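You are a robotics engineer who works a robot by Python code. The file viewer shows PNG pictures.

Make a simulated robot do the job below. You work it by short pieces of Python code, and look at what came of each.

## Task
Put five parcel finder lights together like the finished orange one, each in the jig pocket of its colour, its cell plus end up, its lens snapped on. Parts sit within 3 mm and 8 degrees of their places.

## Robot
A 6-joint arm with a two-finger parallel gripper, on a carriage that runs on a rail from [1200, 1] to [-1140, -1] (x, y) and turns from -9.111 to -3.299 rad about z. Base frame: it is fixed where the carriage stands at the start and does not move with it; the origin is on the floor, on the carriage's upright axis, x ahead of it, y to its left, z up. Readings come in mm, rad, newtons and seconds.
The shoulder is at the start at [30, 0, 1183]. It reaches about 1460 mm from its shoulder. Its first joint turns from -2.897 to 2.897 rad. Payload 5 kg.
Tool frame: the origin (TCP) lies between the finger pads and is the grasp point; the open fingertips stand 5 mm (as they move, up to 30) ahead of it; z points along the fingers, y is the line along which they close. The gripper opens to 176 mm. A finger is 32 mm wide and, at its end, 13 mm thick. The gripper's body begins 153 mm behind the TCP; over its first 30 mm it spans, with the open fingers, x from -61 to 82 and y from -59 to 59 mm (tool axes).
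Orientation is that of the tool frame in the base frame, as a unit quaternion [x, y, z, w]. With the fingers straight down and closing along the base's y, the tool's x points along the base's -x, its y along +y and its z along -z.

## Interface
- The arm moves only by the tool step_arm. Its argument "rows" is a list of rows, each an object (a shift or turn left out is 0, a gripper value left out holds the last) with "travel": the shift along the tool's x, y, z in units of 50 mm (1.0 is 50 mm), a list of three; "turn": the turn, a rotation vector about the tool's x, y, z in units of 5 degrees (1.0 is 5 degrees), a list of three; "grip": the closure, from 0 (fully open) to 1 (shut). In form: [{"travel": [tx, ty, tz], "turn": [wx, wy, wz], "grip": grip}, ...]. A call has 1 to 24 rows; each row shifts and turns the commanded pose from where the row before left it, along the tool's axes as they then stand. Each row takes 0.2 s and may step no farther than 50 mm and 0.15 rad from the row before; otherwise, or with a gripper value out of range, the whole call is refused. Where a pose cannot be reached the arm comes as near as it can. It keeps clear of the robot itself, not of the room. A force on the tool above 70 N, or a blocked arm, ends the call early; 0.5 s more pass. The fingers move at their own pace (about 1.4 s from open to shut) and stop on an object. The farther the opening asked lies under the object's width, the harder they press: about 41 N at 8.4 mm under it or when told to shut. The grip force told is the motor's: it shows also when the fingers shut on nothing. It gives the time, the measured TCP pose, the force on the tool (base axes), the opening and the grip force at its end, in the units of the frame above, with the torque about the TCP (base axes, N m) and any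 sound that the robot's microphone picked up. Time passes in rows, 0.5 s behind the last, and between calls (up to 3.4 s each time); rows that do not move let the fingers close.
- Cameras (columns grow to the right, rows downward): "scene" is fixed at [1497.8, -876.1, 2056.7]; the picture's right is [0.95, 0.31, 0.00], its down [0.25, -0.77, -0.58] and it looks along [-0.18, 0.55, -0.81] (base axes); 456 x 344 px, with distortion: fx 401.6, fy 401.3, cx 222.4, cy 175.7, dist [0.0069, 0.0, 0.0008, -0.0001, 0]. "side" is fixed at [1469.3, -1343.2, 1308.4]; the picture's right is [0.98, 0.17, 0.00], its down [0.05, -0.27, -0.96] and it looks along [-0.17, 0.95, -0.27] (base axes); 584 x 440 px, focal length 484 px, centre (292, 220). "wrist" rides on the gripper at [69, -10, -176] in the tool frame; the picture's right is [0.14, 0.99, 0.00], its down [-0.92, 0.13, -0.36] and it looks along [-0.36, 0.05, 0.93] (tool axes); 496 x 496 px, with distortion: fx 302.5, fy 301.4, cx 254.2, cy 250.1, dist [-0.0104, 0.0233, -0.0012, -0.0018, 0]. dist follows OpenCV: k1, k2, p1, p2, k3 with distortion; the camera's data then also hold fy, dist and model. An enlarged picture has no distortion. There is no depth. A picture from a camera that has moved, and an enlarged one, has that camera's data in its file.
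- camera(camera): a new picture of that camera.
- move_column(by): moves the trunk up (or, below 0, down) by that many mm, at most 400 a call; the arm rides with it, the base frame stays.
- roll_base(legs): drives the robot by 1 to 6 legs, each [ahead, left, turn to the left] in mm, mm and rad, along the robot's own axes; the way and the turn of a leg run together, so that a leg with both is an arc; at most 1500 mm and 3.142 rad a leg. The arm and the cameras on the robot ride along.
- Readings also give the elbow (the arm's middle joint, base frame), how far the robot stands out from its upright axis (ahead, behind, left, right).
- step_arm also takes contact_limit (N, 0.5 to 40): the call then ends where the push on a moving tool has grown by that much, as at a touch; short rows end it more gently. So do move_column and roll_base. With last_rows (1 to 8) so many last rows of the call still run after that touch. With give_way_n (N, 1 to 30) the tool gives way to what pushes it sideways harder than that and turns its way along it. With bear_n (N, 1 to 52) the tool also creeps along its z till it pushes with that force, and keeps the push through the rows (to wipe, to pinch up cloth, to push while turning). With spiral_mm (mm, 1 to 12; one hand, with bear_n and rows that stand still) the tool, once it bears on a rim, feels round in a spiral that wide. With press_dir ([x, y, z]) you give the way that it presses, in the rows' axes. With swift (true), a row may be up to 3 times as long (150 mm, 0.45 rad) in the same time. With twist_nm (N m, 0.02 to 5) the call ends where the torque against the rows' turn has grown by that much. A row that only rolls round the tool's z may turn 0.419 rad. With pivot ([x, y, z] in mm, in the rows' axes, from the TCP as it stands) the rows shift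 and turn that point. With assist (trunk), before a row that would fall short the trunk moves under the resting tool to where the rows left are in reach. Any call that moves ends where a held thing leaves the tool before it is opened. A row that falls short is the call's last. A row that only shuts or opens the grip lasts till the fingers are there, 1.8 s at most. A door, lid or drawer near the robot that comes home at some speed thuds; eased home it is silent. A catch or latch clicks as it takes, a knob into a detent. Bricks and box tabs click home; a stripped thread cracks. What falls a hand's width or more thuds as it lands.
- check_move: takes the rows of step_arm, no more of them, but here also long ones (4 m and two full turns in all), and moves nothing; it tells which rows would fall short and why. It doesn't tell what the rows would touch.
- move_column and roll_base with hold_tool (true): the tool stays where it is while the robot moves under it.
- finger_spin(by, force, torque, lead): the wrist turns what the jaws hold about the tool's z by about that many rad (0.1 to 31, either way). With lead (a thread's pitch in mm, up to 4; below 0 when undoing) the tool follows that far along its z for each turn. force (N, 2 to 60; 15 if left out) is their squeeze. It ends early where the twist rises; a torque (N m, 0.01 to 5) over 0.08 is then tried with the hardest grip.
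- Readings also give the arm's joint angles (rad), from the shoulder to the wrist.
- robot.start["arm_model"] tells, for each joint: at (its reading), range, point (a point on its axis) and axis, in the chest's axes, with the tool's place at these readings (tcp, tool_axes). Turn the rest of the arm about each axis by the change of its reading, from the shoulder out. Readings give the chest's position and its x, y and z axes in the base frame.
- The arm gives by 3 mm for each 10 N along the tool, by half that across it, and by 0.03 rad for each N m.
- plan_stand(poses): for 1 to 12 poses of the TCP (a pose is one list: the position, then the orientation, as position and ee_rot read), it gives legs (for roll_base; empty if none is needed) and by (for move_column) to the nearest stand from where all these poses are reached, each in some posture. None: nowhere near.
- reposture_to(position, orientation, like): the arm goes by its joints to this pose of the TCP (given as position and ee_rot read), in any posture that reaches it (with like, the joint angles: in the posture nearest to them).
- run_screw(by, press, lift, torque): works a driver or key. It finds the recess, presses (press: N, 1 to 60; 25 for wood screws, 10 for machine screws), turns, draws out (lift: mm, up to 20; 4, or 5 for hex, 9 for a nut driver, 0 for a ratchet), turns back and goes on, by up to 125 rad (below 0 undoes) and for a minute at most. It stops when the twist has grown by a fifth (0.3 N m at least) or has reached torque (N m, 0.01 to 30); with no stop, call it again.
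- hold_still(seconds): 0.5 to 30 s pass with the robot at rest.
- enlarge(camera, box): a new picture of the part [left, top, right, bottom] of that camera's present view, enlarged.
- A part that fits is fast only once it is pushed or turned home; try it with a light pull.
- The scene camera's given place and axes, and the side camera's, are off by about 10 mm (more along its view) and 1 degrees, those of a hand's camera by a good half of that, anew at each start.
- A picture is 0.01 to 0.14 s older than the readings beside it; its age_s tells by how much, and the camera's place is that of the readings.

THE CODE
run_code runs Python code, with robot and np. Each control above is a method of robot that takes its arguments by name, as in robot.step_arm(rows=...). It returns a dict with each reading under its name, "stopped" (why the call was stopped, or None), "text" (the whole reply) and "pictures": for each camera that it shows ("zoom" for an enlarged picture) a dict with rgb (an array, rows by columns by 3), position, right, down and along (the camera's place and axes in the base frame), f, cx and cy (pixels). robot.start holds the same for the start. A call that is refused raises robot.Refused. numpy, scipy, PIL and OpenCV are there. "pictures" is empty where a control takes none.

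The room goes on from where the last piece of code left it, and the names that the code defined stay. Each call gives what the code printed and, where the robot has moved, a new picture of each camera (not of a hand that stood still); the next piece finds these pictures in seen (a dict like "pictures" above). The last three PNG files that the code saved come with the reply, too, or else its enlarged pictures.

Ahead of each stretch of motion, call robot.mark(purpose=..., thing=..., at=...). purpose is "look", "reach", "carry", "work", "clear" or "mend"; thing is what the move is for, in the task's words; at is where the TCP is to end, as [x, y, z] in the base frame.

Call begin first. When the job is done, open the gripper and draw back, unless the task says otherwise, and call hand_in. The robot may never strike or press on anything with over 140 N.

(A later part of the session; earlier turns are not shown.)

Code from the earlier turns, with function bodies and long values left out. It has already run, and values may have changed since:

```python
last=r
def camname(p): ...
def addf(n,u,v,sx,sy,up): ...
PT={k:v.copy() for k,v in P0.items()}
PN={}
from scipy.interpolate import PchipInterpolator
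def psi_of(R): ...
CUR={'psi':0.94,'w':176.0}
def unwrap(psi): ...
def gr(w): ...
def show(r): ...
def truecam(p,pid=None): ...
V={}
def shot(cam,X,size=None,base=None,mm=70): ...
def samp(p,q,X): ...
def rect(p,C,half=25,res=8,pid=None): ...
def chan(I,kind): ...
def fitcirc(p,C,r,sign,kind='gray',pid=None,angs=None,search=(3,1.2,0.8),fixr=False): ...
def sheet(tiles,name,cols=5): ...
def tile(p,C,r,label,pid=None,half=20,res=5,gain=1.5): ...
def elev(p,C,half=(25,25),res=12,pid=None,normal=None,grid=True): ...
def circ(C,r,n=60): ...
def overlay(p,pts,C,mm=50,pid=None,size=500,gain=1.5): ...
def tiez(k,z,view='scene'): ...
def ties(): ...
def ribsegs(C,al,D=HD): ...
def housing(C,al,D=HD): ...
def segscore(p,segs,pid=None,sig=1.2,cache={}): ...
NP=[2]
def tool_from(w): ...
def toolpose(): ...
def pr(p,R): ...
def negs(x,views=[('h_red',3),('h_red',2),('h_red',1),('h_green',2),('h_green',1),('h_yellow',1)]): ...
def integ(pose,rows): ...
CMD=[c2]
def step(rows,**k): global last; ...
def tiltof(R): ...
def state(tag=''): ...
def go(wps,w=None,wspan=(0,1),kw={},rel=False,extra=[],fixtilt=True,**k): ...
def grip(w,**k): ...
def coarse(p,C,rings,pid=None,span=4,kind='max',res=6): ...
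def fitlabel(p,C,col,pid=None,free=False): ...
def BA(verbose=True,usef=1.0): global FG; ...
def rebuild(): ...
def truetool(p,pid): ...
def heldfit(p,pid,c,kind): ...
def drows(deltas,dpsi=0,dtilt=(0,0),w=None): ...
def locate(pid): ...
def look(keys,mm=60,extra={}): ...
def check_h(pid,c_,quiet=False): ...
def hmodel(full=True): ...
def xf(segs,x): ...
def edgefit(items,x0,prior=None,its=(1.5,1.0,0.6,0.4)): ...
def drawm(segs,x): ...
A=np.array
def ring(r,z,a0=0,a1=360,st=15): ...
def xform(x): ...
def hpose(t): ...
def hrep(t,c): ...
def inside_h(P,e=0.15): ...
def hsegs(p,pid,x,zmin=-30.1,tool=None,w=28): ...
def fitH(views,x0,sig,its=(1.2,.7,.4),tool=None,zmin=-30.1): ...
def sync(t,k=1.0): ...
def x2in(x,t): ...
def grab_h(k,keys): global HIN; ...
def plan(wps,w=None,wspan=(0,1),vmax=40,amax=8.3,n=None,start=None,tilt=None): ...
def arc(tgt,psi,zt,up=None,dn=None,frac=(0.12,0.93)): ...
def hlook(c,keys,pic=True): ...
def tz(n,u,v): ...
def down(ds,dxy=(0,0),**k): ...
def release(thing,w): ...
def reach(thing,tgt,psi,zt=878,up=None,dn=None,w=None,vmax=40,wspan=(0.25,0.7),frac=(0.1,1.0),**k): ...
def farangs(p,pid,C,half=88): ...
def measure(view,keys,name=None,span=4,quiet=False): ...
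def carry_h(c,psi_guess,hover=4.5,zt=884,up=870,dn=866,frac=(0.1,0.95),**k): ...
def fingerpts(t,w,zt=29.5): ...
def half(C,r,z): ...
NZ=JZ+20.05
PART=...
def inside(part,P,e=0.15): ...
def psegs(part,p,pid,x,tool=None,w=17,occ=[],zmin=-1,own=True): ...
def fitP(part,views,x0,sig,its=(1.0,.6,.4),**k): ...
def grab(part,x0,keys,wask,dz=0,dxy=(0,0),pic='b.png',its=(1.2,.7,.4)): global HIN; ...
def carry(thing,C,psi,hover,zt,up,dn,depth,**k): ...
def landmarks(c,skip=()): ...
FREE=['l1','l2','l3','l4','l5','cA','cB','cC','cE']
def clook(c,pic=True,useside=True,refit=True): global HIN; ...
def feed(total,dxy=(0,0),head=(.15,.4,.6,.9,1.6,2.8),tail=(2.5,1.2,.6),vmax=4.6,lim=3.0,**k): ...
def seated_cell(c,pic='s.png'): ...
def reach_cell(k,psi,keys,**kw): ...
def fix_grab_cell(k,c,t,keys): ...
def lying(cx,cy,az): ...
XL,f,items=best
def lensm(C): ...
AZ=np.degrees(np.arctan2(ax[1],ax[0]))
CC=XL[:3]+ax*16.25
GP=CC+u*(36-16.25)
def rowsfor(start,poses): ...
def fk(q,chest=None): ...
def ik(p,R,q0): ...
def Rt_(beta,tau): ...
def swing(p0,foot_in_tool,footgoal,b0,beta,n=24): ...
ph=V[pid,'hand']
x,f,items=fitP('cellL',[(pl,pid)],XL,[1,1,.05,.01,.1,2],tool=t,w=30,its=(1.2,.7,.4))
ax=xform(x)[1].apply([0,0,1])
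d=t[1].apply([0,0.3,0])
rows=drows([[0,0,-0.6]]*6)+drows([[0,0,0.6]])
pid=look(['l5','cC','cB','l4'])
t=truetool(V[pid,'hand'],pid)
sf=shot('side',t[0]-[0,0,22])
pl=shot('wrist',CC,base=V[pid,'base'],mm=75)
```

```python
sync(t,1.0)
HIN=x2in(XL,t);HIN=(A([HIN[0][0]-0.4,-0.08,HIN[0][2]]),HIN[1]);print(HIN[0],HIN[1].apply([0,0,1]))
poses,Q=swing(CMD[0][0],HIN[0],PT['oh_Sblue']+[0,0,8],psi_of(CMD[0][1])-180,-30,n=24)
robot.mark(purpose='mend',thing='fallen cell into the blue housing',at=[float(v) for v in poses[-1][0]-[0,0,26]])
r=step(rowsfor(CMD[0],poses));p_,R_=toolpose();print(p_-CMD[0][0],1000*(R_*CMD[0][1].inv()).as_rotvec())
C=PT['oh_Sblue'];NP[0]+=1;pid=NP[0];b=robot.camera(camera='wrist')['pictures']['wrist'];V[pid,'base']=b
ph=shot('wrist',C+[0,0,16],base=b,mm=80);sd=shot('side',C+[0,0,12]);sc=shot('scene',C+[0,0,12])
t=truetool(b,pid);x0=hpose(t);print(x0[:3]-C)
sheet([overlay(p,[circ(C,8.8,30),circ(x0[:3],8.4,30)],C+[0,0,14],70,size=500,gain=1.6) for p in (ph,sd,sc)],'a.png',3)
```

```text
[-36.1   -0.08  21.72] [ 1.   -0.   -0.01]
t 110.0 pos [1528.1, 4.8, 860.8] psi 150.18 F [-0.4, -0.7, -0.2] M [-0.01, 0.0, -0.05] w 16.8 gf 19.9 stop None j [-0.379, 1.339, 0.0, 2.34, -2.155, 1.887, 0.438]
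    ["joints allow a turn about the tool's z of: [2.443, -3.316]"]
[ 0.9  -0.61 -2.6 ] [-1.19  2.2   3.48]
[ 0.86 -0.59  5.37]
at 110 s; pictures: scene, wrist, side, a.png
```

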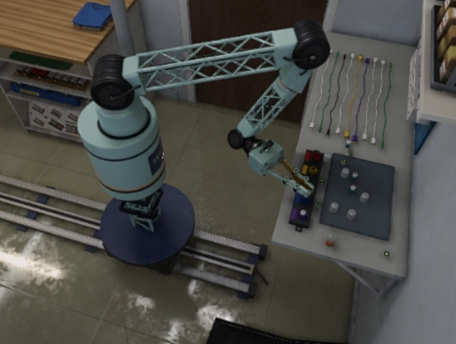

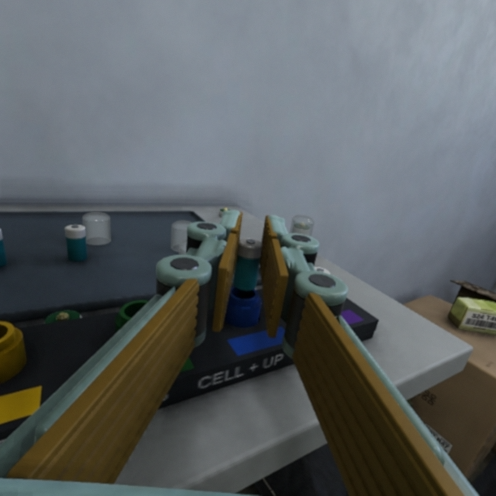

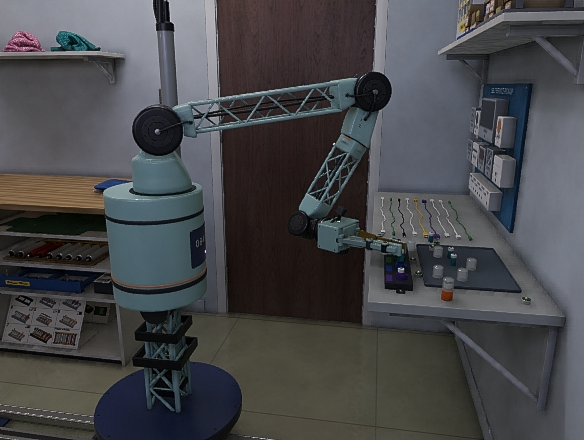

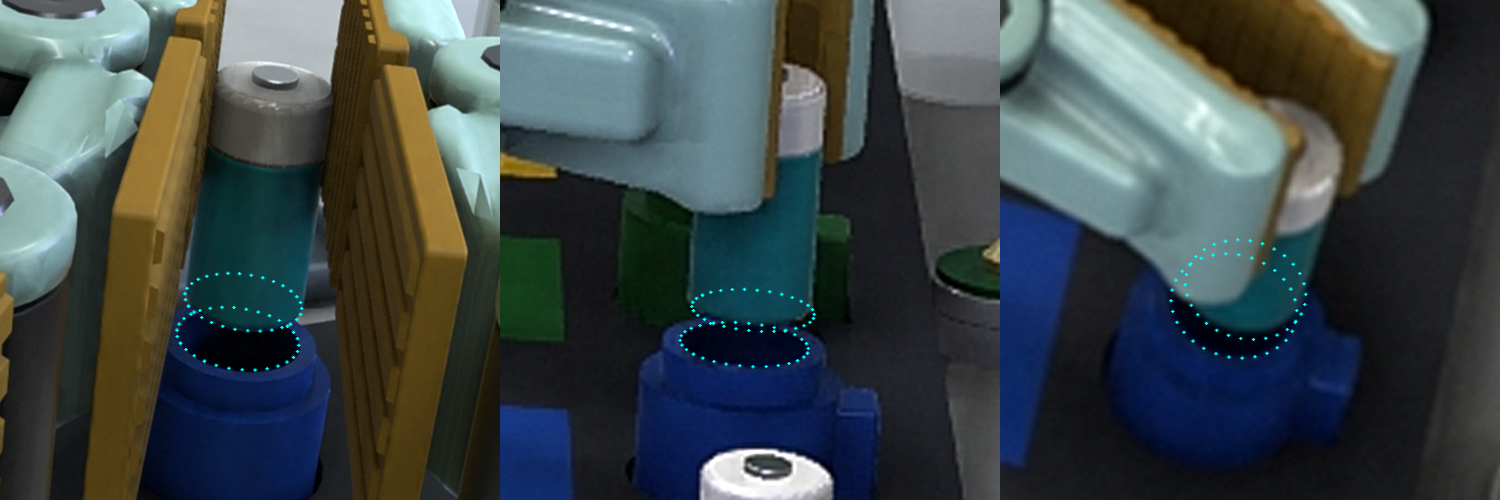

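```python
PART['cellS']=dict(solids=PART['cell']['solids'],rings=[(8.45,32.4,'far'),(8.45,24.5,'near'),(8.3,0.1,'near')],sil=[(8.4,1,24),(8.47,25,32)])
PART['housS']=dict(solids=PART['hous']['solids'],rings=PART['hous']['rings'],sil=[(14,12,23),(11.3,24.5,29.5)])
def level_look(c,pid=None):
    global HIN
    C=PT['oh_S'+c];H0=np.r_[C-[0,0,30],0,0,0]
    NP[0]+=1;pid=NP[0];b=robot.camera(camera='wrist')['pictures']['wrist'];V[pid,'base']=b
    ph=shot('wrist',C+[0,0,16],base=b,mm=80);sd=shot('side',C+[0,0,12]);sc=shot('scene',C+[0,0,12])
    PN[pid]=np.zeros(6);t=truetool(b,pid);x0=hpose(t)
    x0=np.r_[x0[:3],(t[1]*HIN[1]).as_euler('xyz',degrees=True)]
    xh,fh,ih=fitP('housS',[(ph,pid)],H0,[1,1,1,.001,.001,.001],tool=t,w=17,occ=[('cell',x0)],its=(1.5,1,.6,.4))
    d=xh[:3]-H0[:3];ry=C-truecam(b,pid)['position'];ry/=np.linalg.norm(ry);d-=ry*(d@ry);PN[pid][3:]=-d;print('  wrist camera shifted',-d,'inl %.2f'%fh)
    t=truetool(b,pid);x0=hpose(t);zmin=-1 if x0[2]>NZ-1 else NZ-x0[2]+.5
    x,f,items=fitP('cellS',[(ph,pid),(sd,None),(sc,None)],x0,[1,1,1,1,1,.001],tool=t,w=17,its=(1.2,.7,.4,.3),zmin=zmin,occ=[('hous',H0)] if zmin>0 else [])
    hs=[fitP('housS',[(p,None)],H0,[.5,.1,.001,.001,.001,.001],tool=t,w=17,occ=[('cell',x)],its=(.6,.4))[0][:2]-H0[:2] for p in (sd,sc)]
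    ax=xform(x)[1].apply([0,0,1]);print('  foot',x[:3]-C,'lean deg',np.degrees(ax[:2]),'inl %.2f'%f,'housing seen at',hs)
    sheet([overlay(p,drawm(s,x)+[circ(C,8.8,30),circ(C,11.3,30)],C+[0,0,14],55,pd,size=500,gain=1.8) for p,pd,s in items],'a.png',3)
    HIN=x2in(x,t);return x[:3]-C,ax,t
foot,ax,t=level_look('blue')
```

```text
wrist camera shifted [0.2  0.1  0.21] inl 0.93
  foot [ 0.38 -0.19  6.33] lean deg [-0.16 -0.4 ] inl 0.75 housing seen at [array([-0.07, -0.06]), array([-0.03,  1.07])]
at 110 s; pictures: a.png
```

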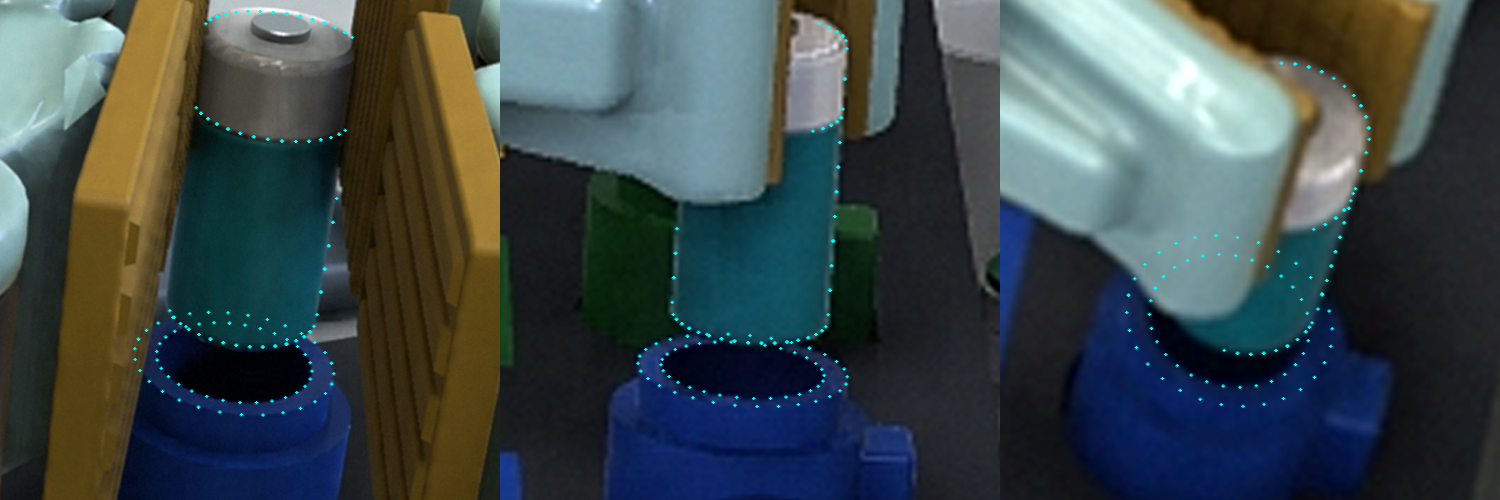

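```python
print(t[0]-CMD[0][0],HIN[0])
step(drows([[-0.2,0.1,-2.2],[0,0,-1.9],[0,0,-1.0]]))
foot,ax,t=level_look('blue')
```

```text
[ 1.1  -0.51 -2.39] [-35.35   0.01  20.98]
t 110.8 pos [1528.2, 4.7, 856.5] psi 150.26 F [-0.3, 0.7, 0.3] M [-0.02, 0.03, -0.05] w 16.8 gf 19.4 stop None j [-0.377, 1.346, 0.0, 2.335, -2.157, 1.887, 0.44]
    ["joints allow a turn about the tool's z of: [2.443, -3.316]"]
  wrist camera shifted [ 0.08  0.31 -0.17] inl 0.89
  foot [ 0.66 -0.76  2.01] lean deg [-0.38 -1.06] inl 0.73 housing seen at [array([-0.07,  0.02]), array([-0.11,  0.88])]
at 111 s; pictures: scene, wrist, side, a.png
```

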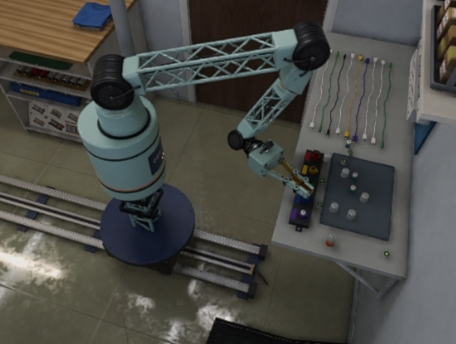

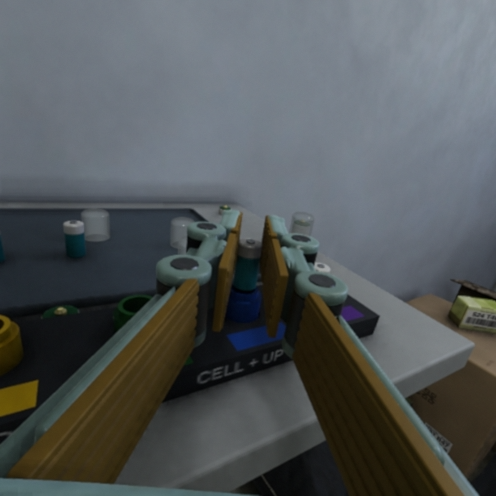

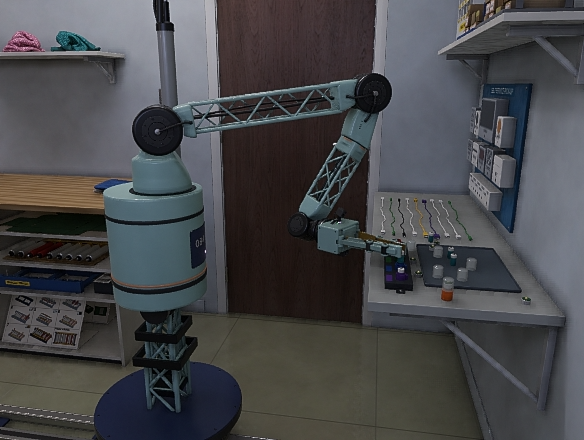

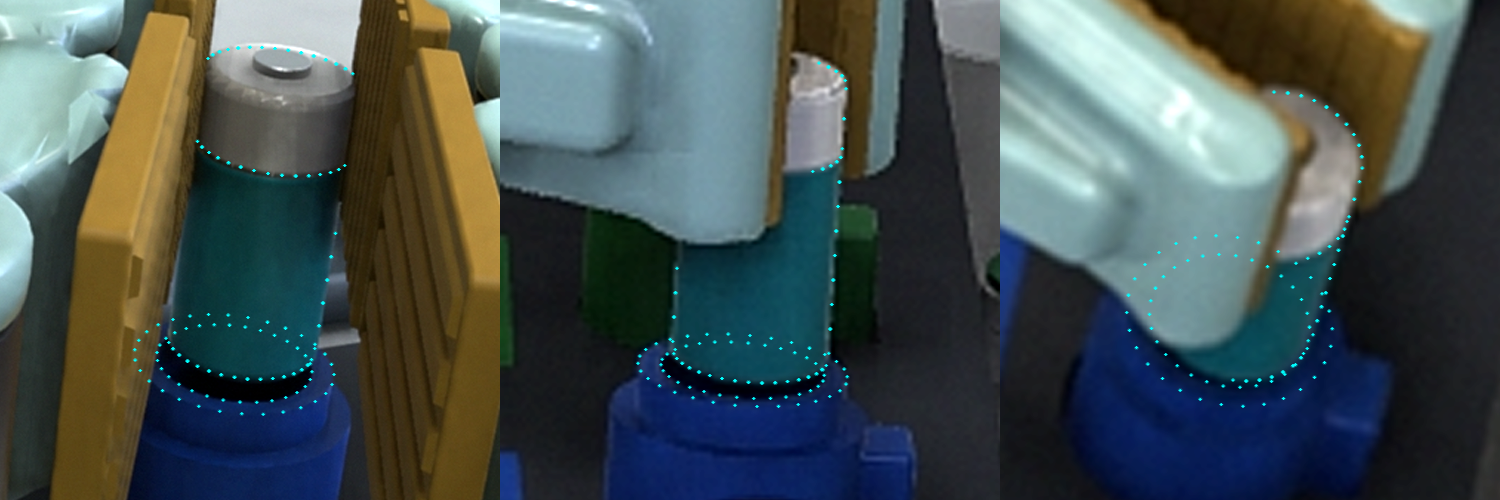

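```python
step(drows([[-0.45,0.5,-0.7],[0,0,-0.5]]))
foot,ax,t=level_look('blue')
```

```text
t 111.4 pos [1527.1, 4.6, 855.6] psi 150.26 F [1.5, -0.7, -0.3] M [-0.02, -0.03, -0.02] w 16.8 gf 20.0 stop None j [-0.379, 1.347, 0.0, 2.335, -2.152, 1.888, 0.443]
    ["joints allow a turn about the tool's z of: [2.443, -3.316]"]
  wrist camera shifted [-0.2   0.37 -0.69] inl 0.50
  foot [-0.9   0.26  0.03] lean deg [-0.16 -0.08] inl 0.57 housing seen at [array([-0.05,  1.75]), array([-0.19,  1.06])]
at 111 s; pictures: scene, wrist, side, a.png
```

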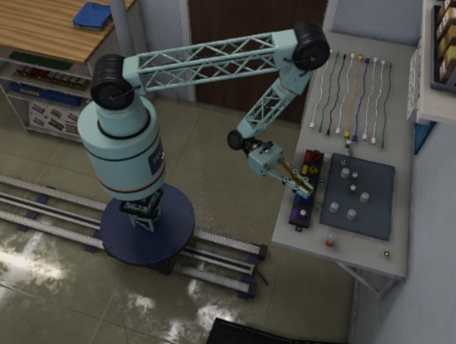

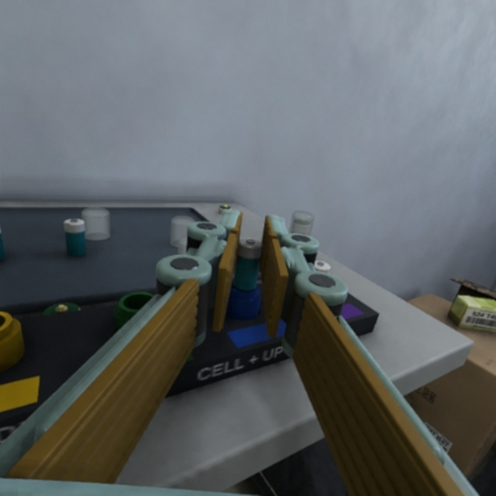

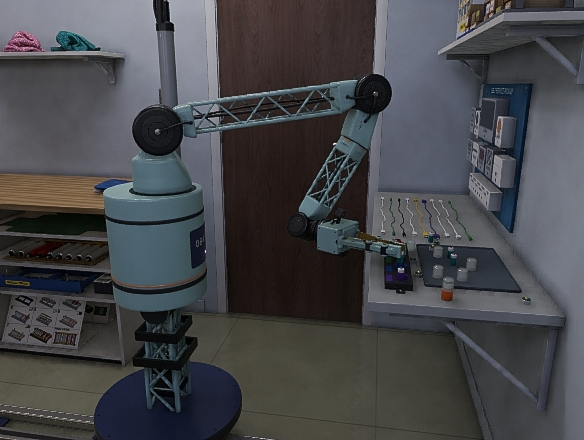

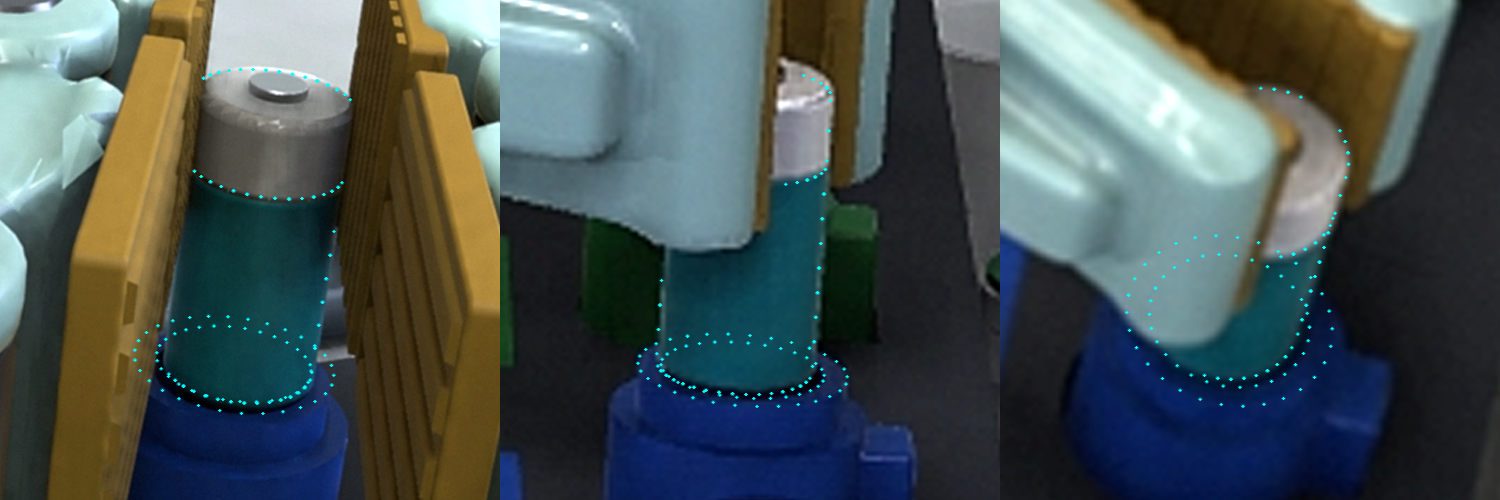

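```python
r=feed(17.5,(0.2,0),head=(.15,.35,.45,.6,1.0,2.0),tail=(2.0,1.0,.5),vmax=3.5,lim=2.5)
C=PT['oh_Sblue'];b=robot.camera(camera='wrist')['pictures']['wrist']
ph=shot('wrist',C+[0,0,10],base=b,mm=80);sd=shot('side',C+[0,0,12]);sc=shot('scene',C+[0,0,12])
print(hpose(tool_from(b))[:3]-C)
sheet([overlay(p,[circ(C,11.3,30)],C+[0,0,8],60,size=500,gain=1.6) for p in (ph,sd,sc)],'a.png',3)
```

```text
t 114.0 pos [1526.6, 5.0, 838.9] psi 150.18 F [-0.9, 0.2, -0.1] M [0.02, 0.0, 0.01] w 16.8 gf 19.3 stop None j [-0.379, 1.375, 0.0, 2.313, -2.152, 1.89, 0.449]
    ["joints allow a turn about the tool's z of: [2.443, -3.316]"]
[ -0.86  -1.7  -14.76]
at 114 s; pictures: scene, wrist, side, a.png
```

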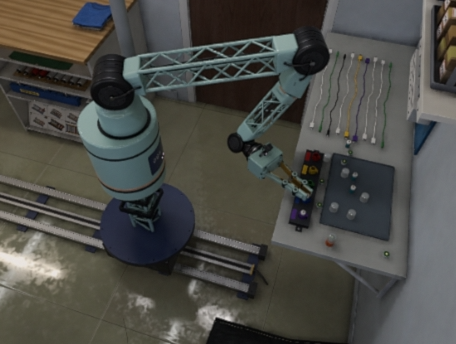

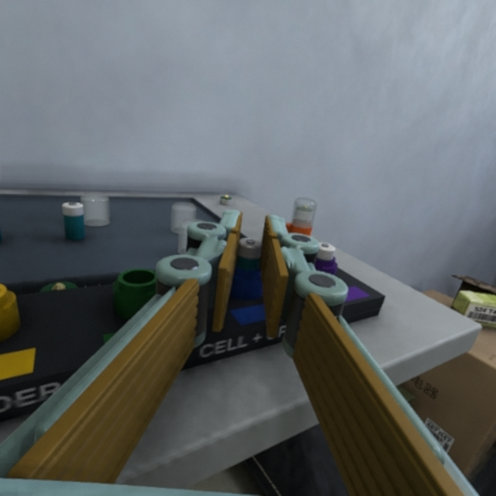

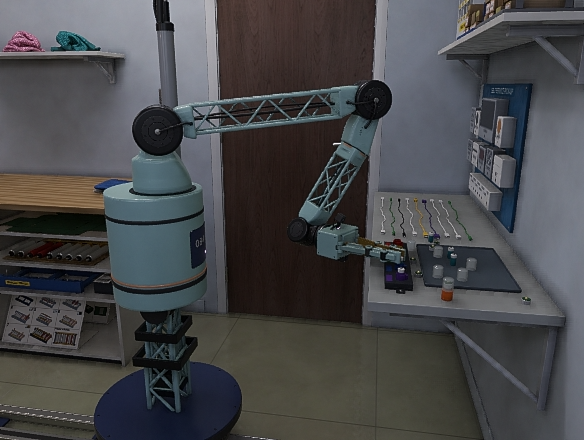

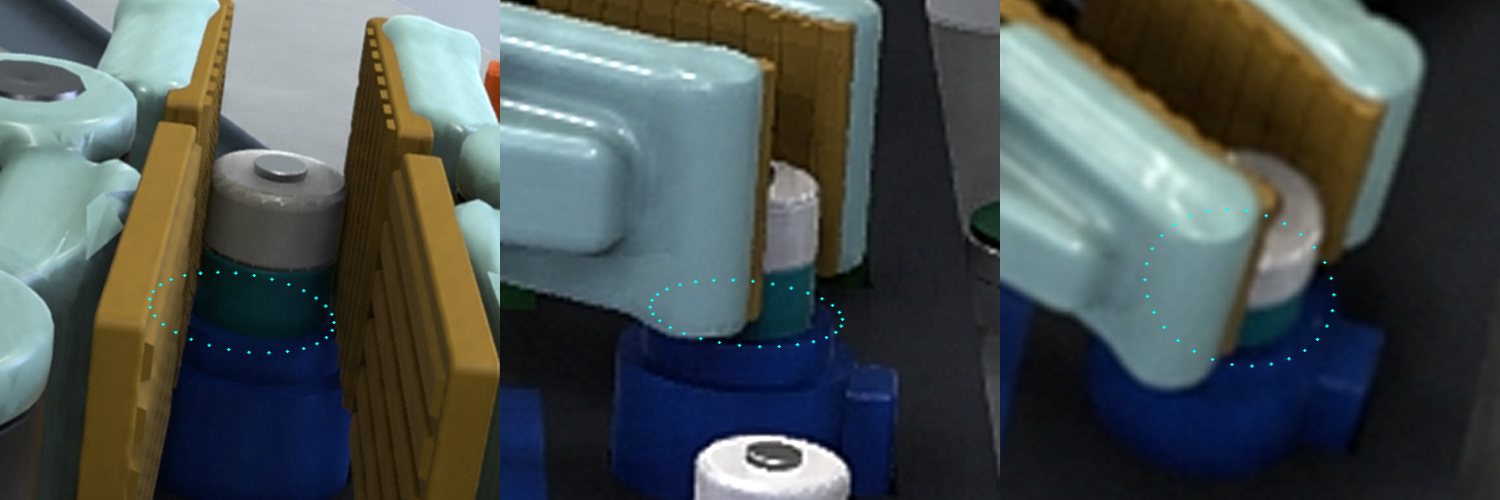

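```python
def path5(W,n=24,v=30,a=6):
    W=A(W,float);cost=lambda D: np.maximum(np.linalg.norm(np.diff(D[:,:3],axis=0),axis=1)/v,np.linalg.norm(np.diff(D[:,3:],axis=0),axis=1)/a)+1e-9
    s=np.r_[0,np.cumsum(cost(W))];f=PchipInterpolator(s,W);tt=np.linspace(0,s[-1],800);c=np.r_[0,np.cumsum(cost(f(tt)))]
    wt=A([.25,.6]+[1]*(n-6)+[.7,.45,.25,.08]);Q=f(np.interp(np.cumsum(wt)/wt.sum()*c[-1],c,tt))
    return [(q[:3],Rt_(q[3],q[4])) for q in Q],Q
CMD[0]=(CMD[0][0]+[0.5,-0.5,-1.2],CMD[0][1])
h=PT['ocC'];zg=h[2]-11+29.6;p0=CMD[0][0]
poses,Q=path5([[*p0,-30,90],[p0[0],p0[1],880,-30,89],[1580,28,908,-35,70],[1670,80,895,-36,22],[h[0]-1,h[1]-0.5,868,-31,1],[h[0],h[1],zg,-30,0]])
rows=rowsfor(CMD[0],poses);print(robot.check_move(rows=rows)['text'])
q=A(last['joint angles']);J=[]
for p,R in poses: q=ik(p,R,q);J.append(q)
print('max joint step',np.abs(np.diff(J,axis=0)).max(0).round(2),'min j6',min(j[5] for j in J))
release('cell in the blue light',26)
robot.mark(purpose='reach',thing='cell',at=[float(h[0]),float(h[1]),float(zg)])
r=step(rows);CUR['psi']=150
pid=look(['cB','l2','l3','l4','t_green','t_yellow','cC']);t=truetool(V[pid,'hand'],pid);pr(*t);c=t[1].inv().apply(h-t[0]);print('  cell top in tool',c,t[0]-CMD[0][0]);sync(t,0.6)
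xs=seated_cell('blue')
```

```text
every row is in reach
max joint step [0.02 0.09 0.   0.08 0.39 0.14 0.4 ] min j6 0.3463418278153769
t 114.9 pos [1526.5, 5.0, 838.9] psi 150.08 F [0.6, 0.4, 0.6] M [0.05, 0.0, 0.01] w 25.2 gf 0.3 stop None j [-0.379, 1.375, 0.0, 2.313, -2.152, 1.89, 0.449]
    ['mean force: [-0.14, 0.07, -0.04]', "joints allow a turn about the tool's z of: [2.443, -3.316]"]
t 120.4 pos [1707.2, 97.0, 837.1] psi 150.09 F [-0.1, 0.7, 0.2] M [-0.03, 0.0, -0.02] w 25.2 gf 0.1 stop None j [-0.093, 0.965, 0.0, 1.522, 0.0, 0.656, -2.508]
    ["joints allow a turn about the tool's z of: [5.411, -0.524]"]
  located 51 n 2 rot [ 0.81 -0.52  0.79] shift [ 1.71  0.11 -0.5 ] max res 0.01 []
  tool [1707.45   97.7   836.37] psi 149.97 tilt mrad [0.08 2.53]
  cell top in tool [-0.05  0.82 19.64] [0.51 0.68 1.04]
  cell in blue : top over neck [-0.97 -0.79  8.93] inl 0.78
at 120 s; pictures: scene, wrist, side, s.png
```

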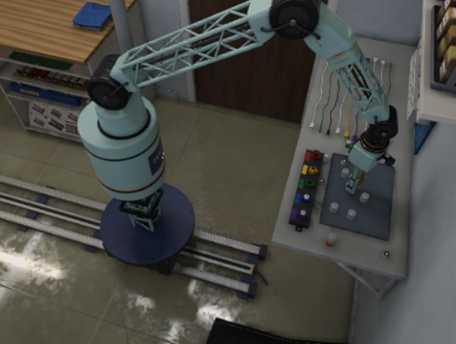

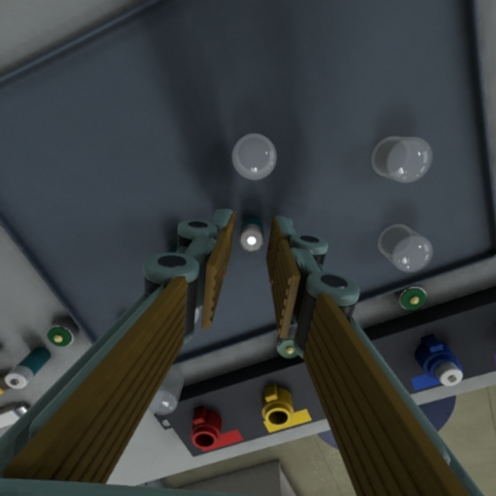

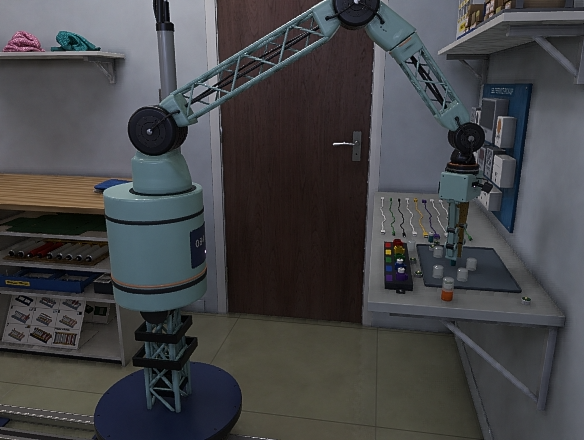

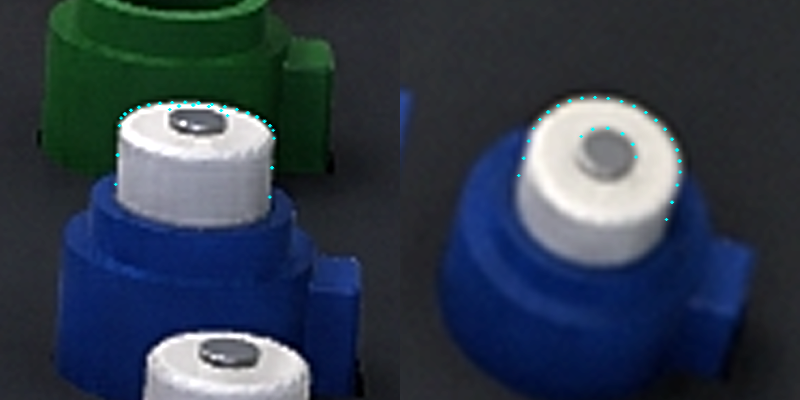

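```python
def fix_grab_cell(k,c,t,keys):
    d=t[1].apply([0,c[1]+0.08,0]);dz=-(c[2]-18.4)
    if abs(c[1])<0.7: d*=0
    if abs(dz)<1.0: dz=0
    return grab('cell',[*(PT['o'+k]-[0,0,32.5]),0,0,0],keys,11.3,dz=dz*0.85,dxy=d[:2]*0.7)
x,t=fix_grab_cell('cC',c,t,['cB','l1','l2','l3','l4','cA','h_Sred','h_Syellow']);FREE.remove('cC')
assert abs(last['grip_width']-16.7)<1
sync(t,0.4)
r=carry('cell for the green light',PT['oh_Sgreen'],168,5,892,884,886,21,vmax=30)
assert r['stopped'] is None
foot,x,t=clook('green')
```

```text
t 121.3 pos [1705.8, 96.7, 834.2] psi 150.45 F [-0.4, 0.1, 0.6] M [0.02, -0.04, -0.02] w 16.7 gf 20.0 stop None j [-0.093, 0.967, 0.0, 1.525, 0.0, 0.651, -2.517]
    ["joints allow a turn about the tool's z of: [5.411, -0.524]"]
  located 52 n 4 rot [ 0.66  1.06 -0.04] shift [ 0.7   0.56 -0.34] max res 0.04 []
  tool [1706.45   97.46  833.94] psi 150.52 tilt mrad [-0.23  2.79]
  held [-0.55 -0.2   0.01] [-1.02  0.26] inl 0.88 foot in tool [ 0.37  0.36 49.7 ]
t 124.1 pos [1544.4, 66.3, 873.3] psi 168.41 F [0.2, 0.5, -0.8] M [0.01, -0.02, 0.04] w 16.7 gf 19.9 stop None j [-0.077, 0.768, 0.0, 1.957, -0.01, 0.414, -2.834]
    ["joints allow a turn about the tool's z of: [5.76, -0.175]"]
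   rest [1544.58   67.49  872.93] psi 168.28 tilt [-3.58 -3.7 ] | minus cmd [ 0.12 -0.23  0.05] [-3.59 -3.69  4.94]
   err [ 0.12 -0.23  0.05] 0.28 12 rows
  located 53 n 6 rot [ 0.5   0.37 -2.45] shift [ 0.55 -0.98  0.56] max res 0.11 []
  tool [1545.08   66.77  873.51] psi 168.14 tilt mrad [-3.08 -3.32]
  minus cmd [ 0.62 -0.96  0.63]
  with side view [-0.05 -0.01 -0.19] [-1.16 -0.2 ] inl 0.82
  housing vs map [-0.07  0.27] inl 0.79 n 25 | foot [ 0.86 -1.32  5.45] tilt [-1.16 -0.2 ] slip [ 0.    0.06 -0.18] inl 0.92
at 124 s; pictures: scene, wrist, side, b.png, a.png
```

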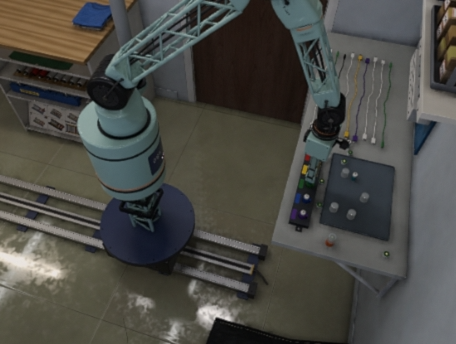

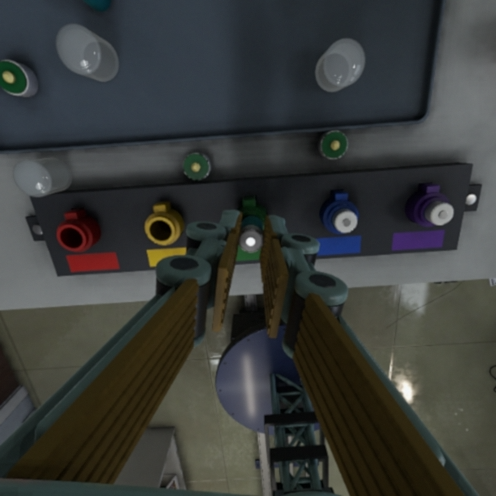

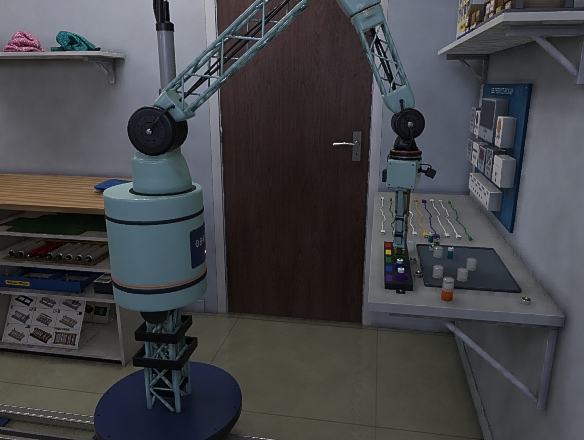

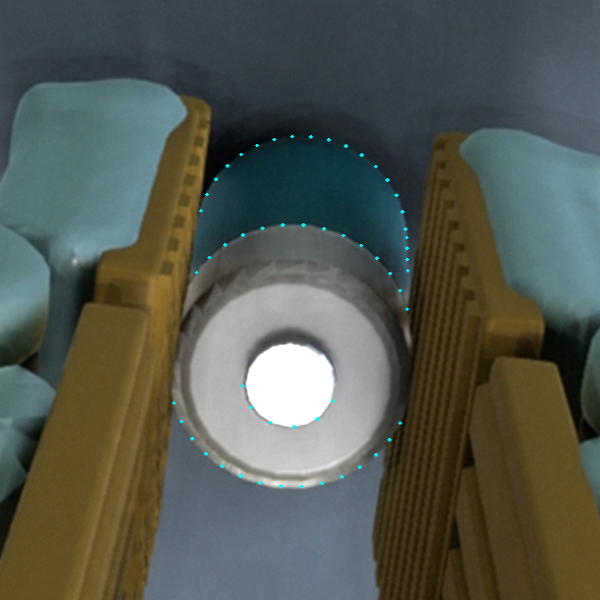

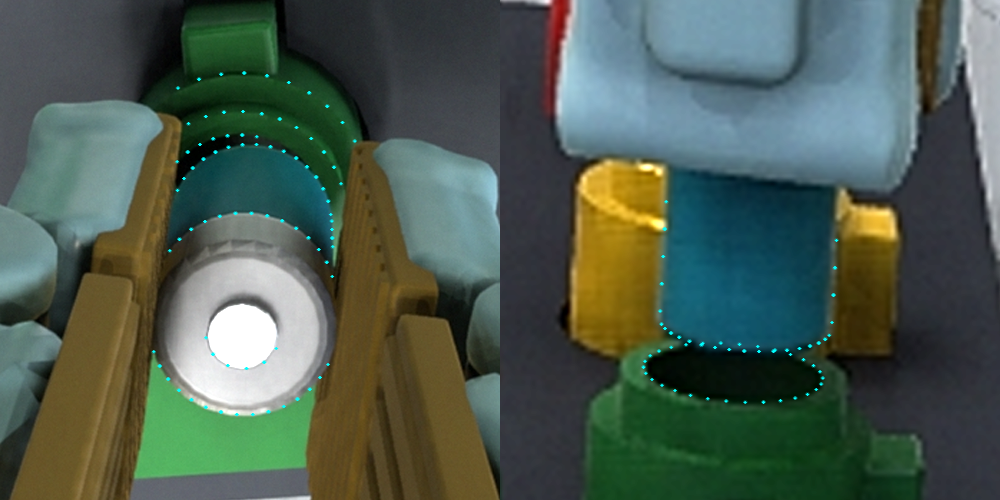

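```python
sync(t,0.4)
step(drows([[-0.7,0.95,-1.8],[0,0,-1.5],[0,0,-0.9]]))
foot,x,t=clook('green',refit=False)
```

```text
t 124.9 pos [1542.9, 67.2, 868.6] psi 168.18 F [-0.2, -0.4, -0.2] M [-0.03, 0.01, 0.0] w 16.7 gf 19.3 stop None j [-0.079, 0.775, 0.0, 1.96, -0.01, 0.403, -2.833]
    ["joints allow a turn about the tool's z of: [5.76, -0.175]"]
  located 54 n 6 rot [1.79 0.32 0.25] shift [ 1.   -0.11  1.13] max res 0.21 ['t_yellow']
  tool [1543.38   67.66  868.11] psi 168.16 tilt mrad [-2.78 -3.1 ]
  minus cmd [-0.62 -0.63 -0.82]
  housing vs map [-0.12  0.01] inl 0.47 n 32 | foot [-0.8  -0.15  0.05] tilt [-1.14 -0.19] slip [0. 0. 0.] inl 0.98
at 125 s; pictures: scene, wrist, side, a.png
```

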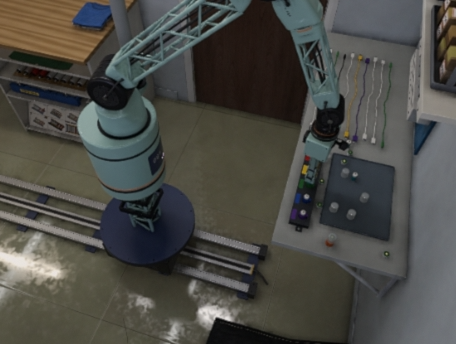

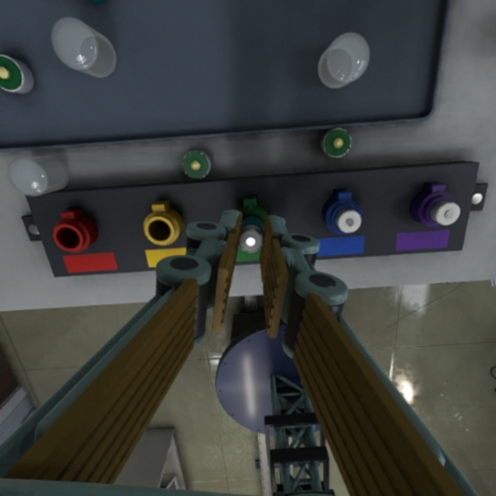

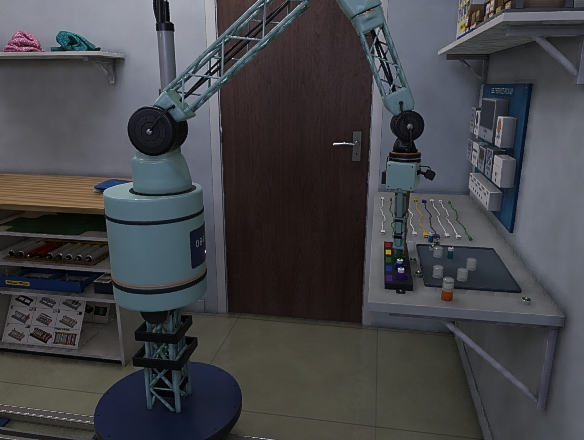

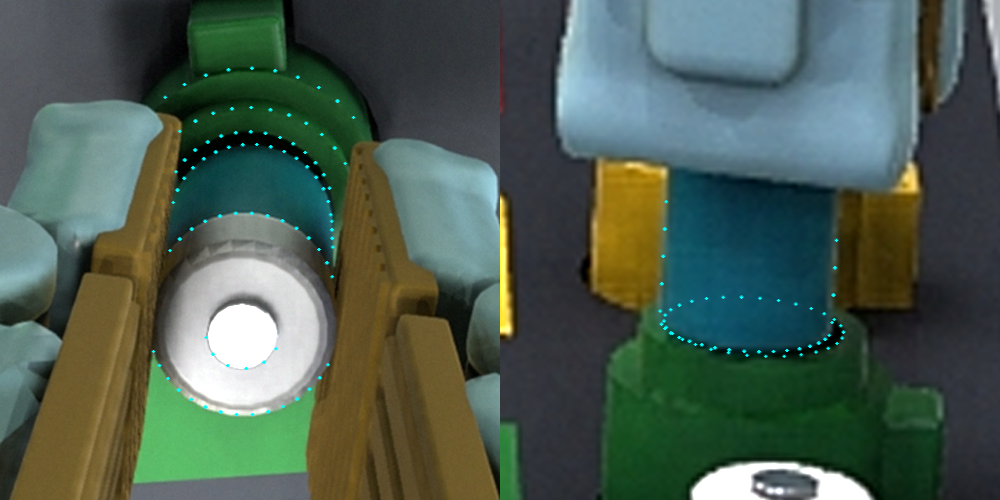

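```python
r=feed(HIN[0][2]-30.1-0.7+foot[2],(0.45,0.05),head=(.0,.3,.45,.7,1.3,2.6),lim=2.5)
foot,x,t=clook('green',refit=False)
```

```text
t 127.5 pos [1543.8, 68.0, 850.3] psi 168.18 F [-0.8, 0.1, -0.4] M [-0.05, 0.02, -0.01] w 16.7 gf 20.0 stop None j [-0.08, 0.799, 0.0, 1.96, -0.012, 0.379, -2.829]
    ["joints allow a turn about the tool's z of: [5.76, -0.175]"]
  located 55 n 6 rot [ 2.29  0.02 -1.19] shift [ 1.06  0.47 -0.86] max res 0.07 []
  tool [1543.71   68.49  850.29] psi 168.17 tilt mrad [-2.98 -3.44]
  minus cmd [-0.75  0.15  0.48]
  housing vs map [0.25 0.56] inl 0.54 n 29 | foot [ -0.83   0.12 -17.77] tilt [-1.16 -0.21] slip [0. 0. 0.] inl 0.97
at 128 s; pictures: scene, wrist, side, a.png
```

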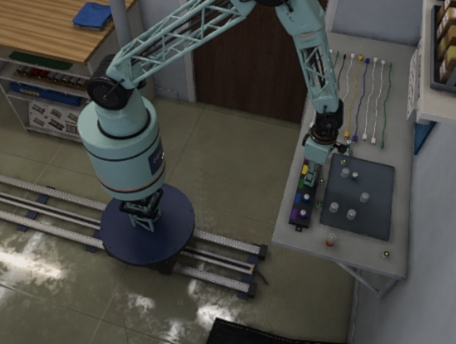

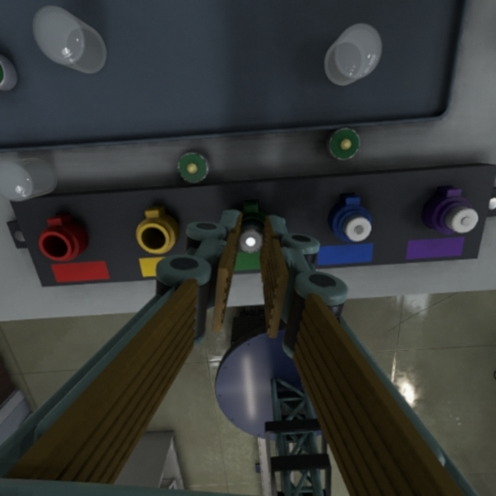

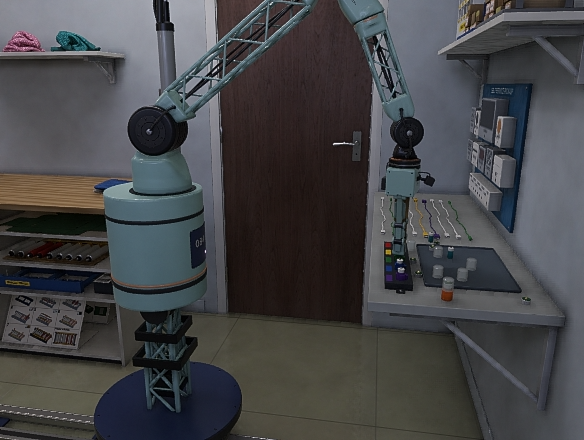

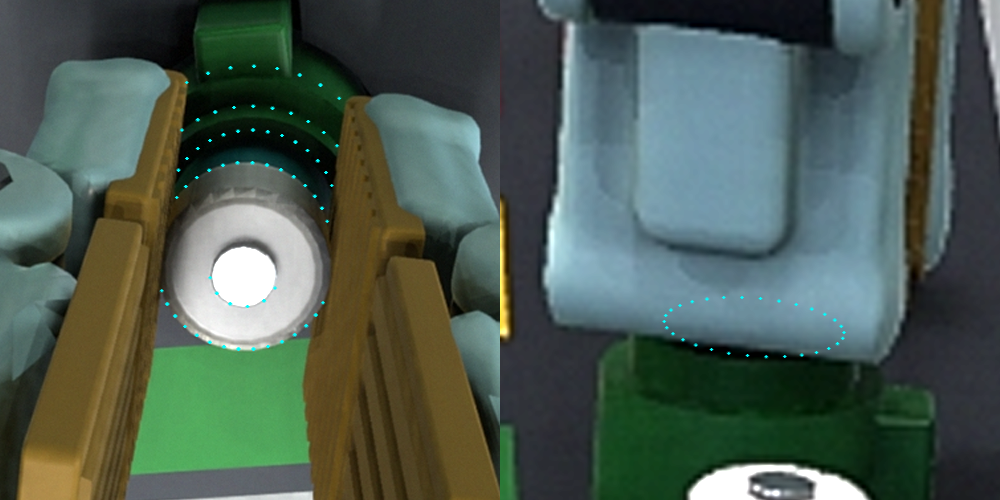

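```python
def reach_cell(k,psi,keys,**kw):
    h=PT['o'+k];zg=h[2]+19.0
    reach('cell',[h[0],h[1],zg],psi,**dict(dict(zt=880,up=872,dn=868,vmax=32),**kw))
    pid=look(keys+[k]);t=truetool(V[pid,'hand'],pid);pr(*t);c=t[1].inv().apply(h-t[0]);print('  cell top in tool',c,'minus cmd',t[0]-CMD[0][0]);sync(t,0.4);return c,t
def fix_grab_cell(k,c,t,keys):
    d=t[1].apply([0,c[1]+0.08,0]);dz=-(c[2]-19)
    if abs(c[1])<0.9: d*=0
    if abs(dz)<1.3: dz=0
    return grab('cell',[*(PT['o'+k]-[0,0,32.5]),0,0,0],keys,11.3,dz=dz*0.7,dxy=d[:2]*0.6)
sync(t,0.4)
release('cell in the green light',26)
FREE.remove('cB');KS=['l1','l2','l3','l4','cA','h_Sred','h_Syellow','t_red','t_yellow','t_green']
c,t=reach_cell('cB',168,KS)
xs=seated_cell('green')
assert abs(c[0])<3 and abs(c[1])<3
x,t=fix_grab_cell('cB',c,t,KS)
assert abs(last['grip_width']-16.7)<1
r=carry('cell for the yellow light',PT['oh_Syellow'],170,4.5,892,884,886,21,vmax=30)
assert r['stopped'] is None
foot,x,t=clook('yellow')
```

```text
t 128.3 pos [1543.5, 67.8, 849.8] psi 168.18 F [0.3, -0.1, -0.6] M [0.0, 0.04, -0.03] w 26.1 gf 0.1 stop None j [-0.079, 0.801, 0.0, 1.962, -0.01, 0.377, -2.831]
    ['mean force: [-0.02, -0.22, 0.05]', "joints allow a turn about the tool's z of: [5.76, -0.175]"]
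t 131.1 pos [1709.3, 159.3, 835.7] psi 168.18 F [-0.1, 0.2, -0.2] M [0.01, 0.02, 0.04] w 26.1 gf 0.1 stop None j [-0.166, 0.976, 0.0, 1.499, -0.007, 0.667, -2.749]
    ["joints allow a turn about the tool's z of: [5.76, -0.175]"]
   rest [1706.6   160.97  834.98] psi 168.24 tilt [-3.43 -1.55] | minus cmd [-0.22 -0.12 -0.75] [-3.43 -1.54  4.24]
   err [-0.22 -0.12 -0.75] 0.24 12 rows
  located 56 n 7 rot [-0.7   0.98  0.09] shift [ 0.87  0.17 -0.26] max res 0.39 ['cA']
  tool [1707.3   161.01  834.77] psi 168.25 tilt mrad [-4.13 -0.56]
  cell top in tool [-0.51 -0.05 18.04] minus cmd [ 0.48 -0.08 -0.95]
  cell in green : top over neck [-0.64 -0.51  8.88] inl 0.72
t 131.6 pos [1709.2, 159.3, 835.8] psi 168.18 F [0.9, -0.1, -0.1] M [-0.01, -0.03, 0.04] w 16.9 gf 20.6 stop None j [-0.166, 0.976, 0.0, 1.499, -0.007, 0.667, -2.749]
    ['mean force: [0.28, 0.02, 0.15]', "joints allow a turn about the tool's z of: [5.76, -0.175]"]
  located 57 n 7 rot [-0.81  0.98  0.27] shift [ 0.83  0.22 -0.28] max res 0.39 ['cA']
  tool [1707.2   161.03  834.85] psi 168.26 tilt mrad [-4.24 -0.77]
  held [0.39 0.46 0.01] [ 0.83 -0.35] inl 0.83 foot in tool [-0.18 -0.61 50.6 ]
t 134.5 pos [1545.1, 136.9, 874.9] psi 169.67 F [-0.6, -0.7, 0.4] M [-0.04, -0.05, 0.0] w 16.9 gf 20.1 stop None j [-0.173, 0.777, 0.0, 1.929, -0.007, 0.442, -2.766]
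    ["joints allow a turn about the tool's z of: [5.76, -0.175]"]
   rest [1545.28  137.3   874.5 ] psi 169.77 tilt [-3.89  1.48] | minus cmd [-0.13 -0.67  1.21] [-3.89  1.47 -3.99]
   err [-0.13 -0.67  1.21] -0.23 12 rows
  located 58 n 7 rot [ 0.77  1.45 -1.06] shift [ 0.09 -0.03 -0.07] max res 0.13 []
  tool [1545.12  137.48  874.53] psi 169.71 tilt mrad [-3.12  2.93]
  minus cmd [-0.29 -0.5   1.24]
  with side view [-0.15 -0.02 -0.5 ] [ 1.02 -0.34] inl 0.83
  housing vs map [-0.17 -0.03] inl 0.77 n 31 | foot [-0.32 -0.6   5.24] tilt [ 1.02 -0.34] slip [-0.06  0.03 -0.5 ] inl 0.91
at 134 s; pictures: scene, wrist, side, s.png, b.png, a.png
```

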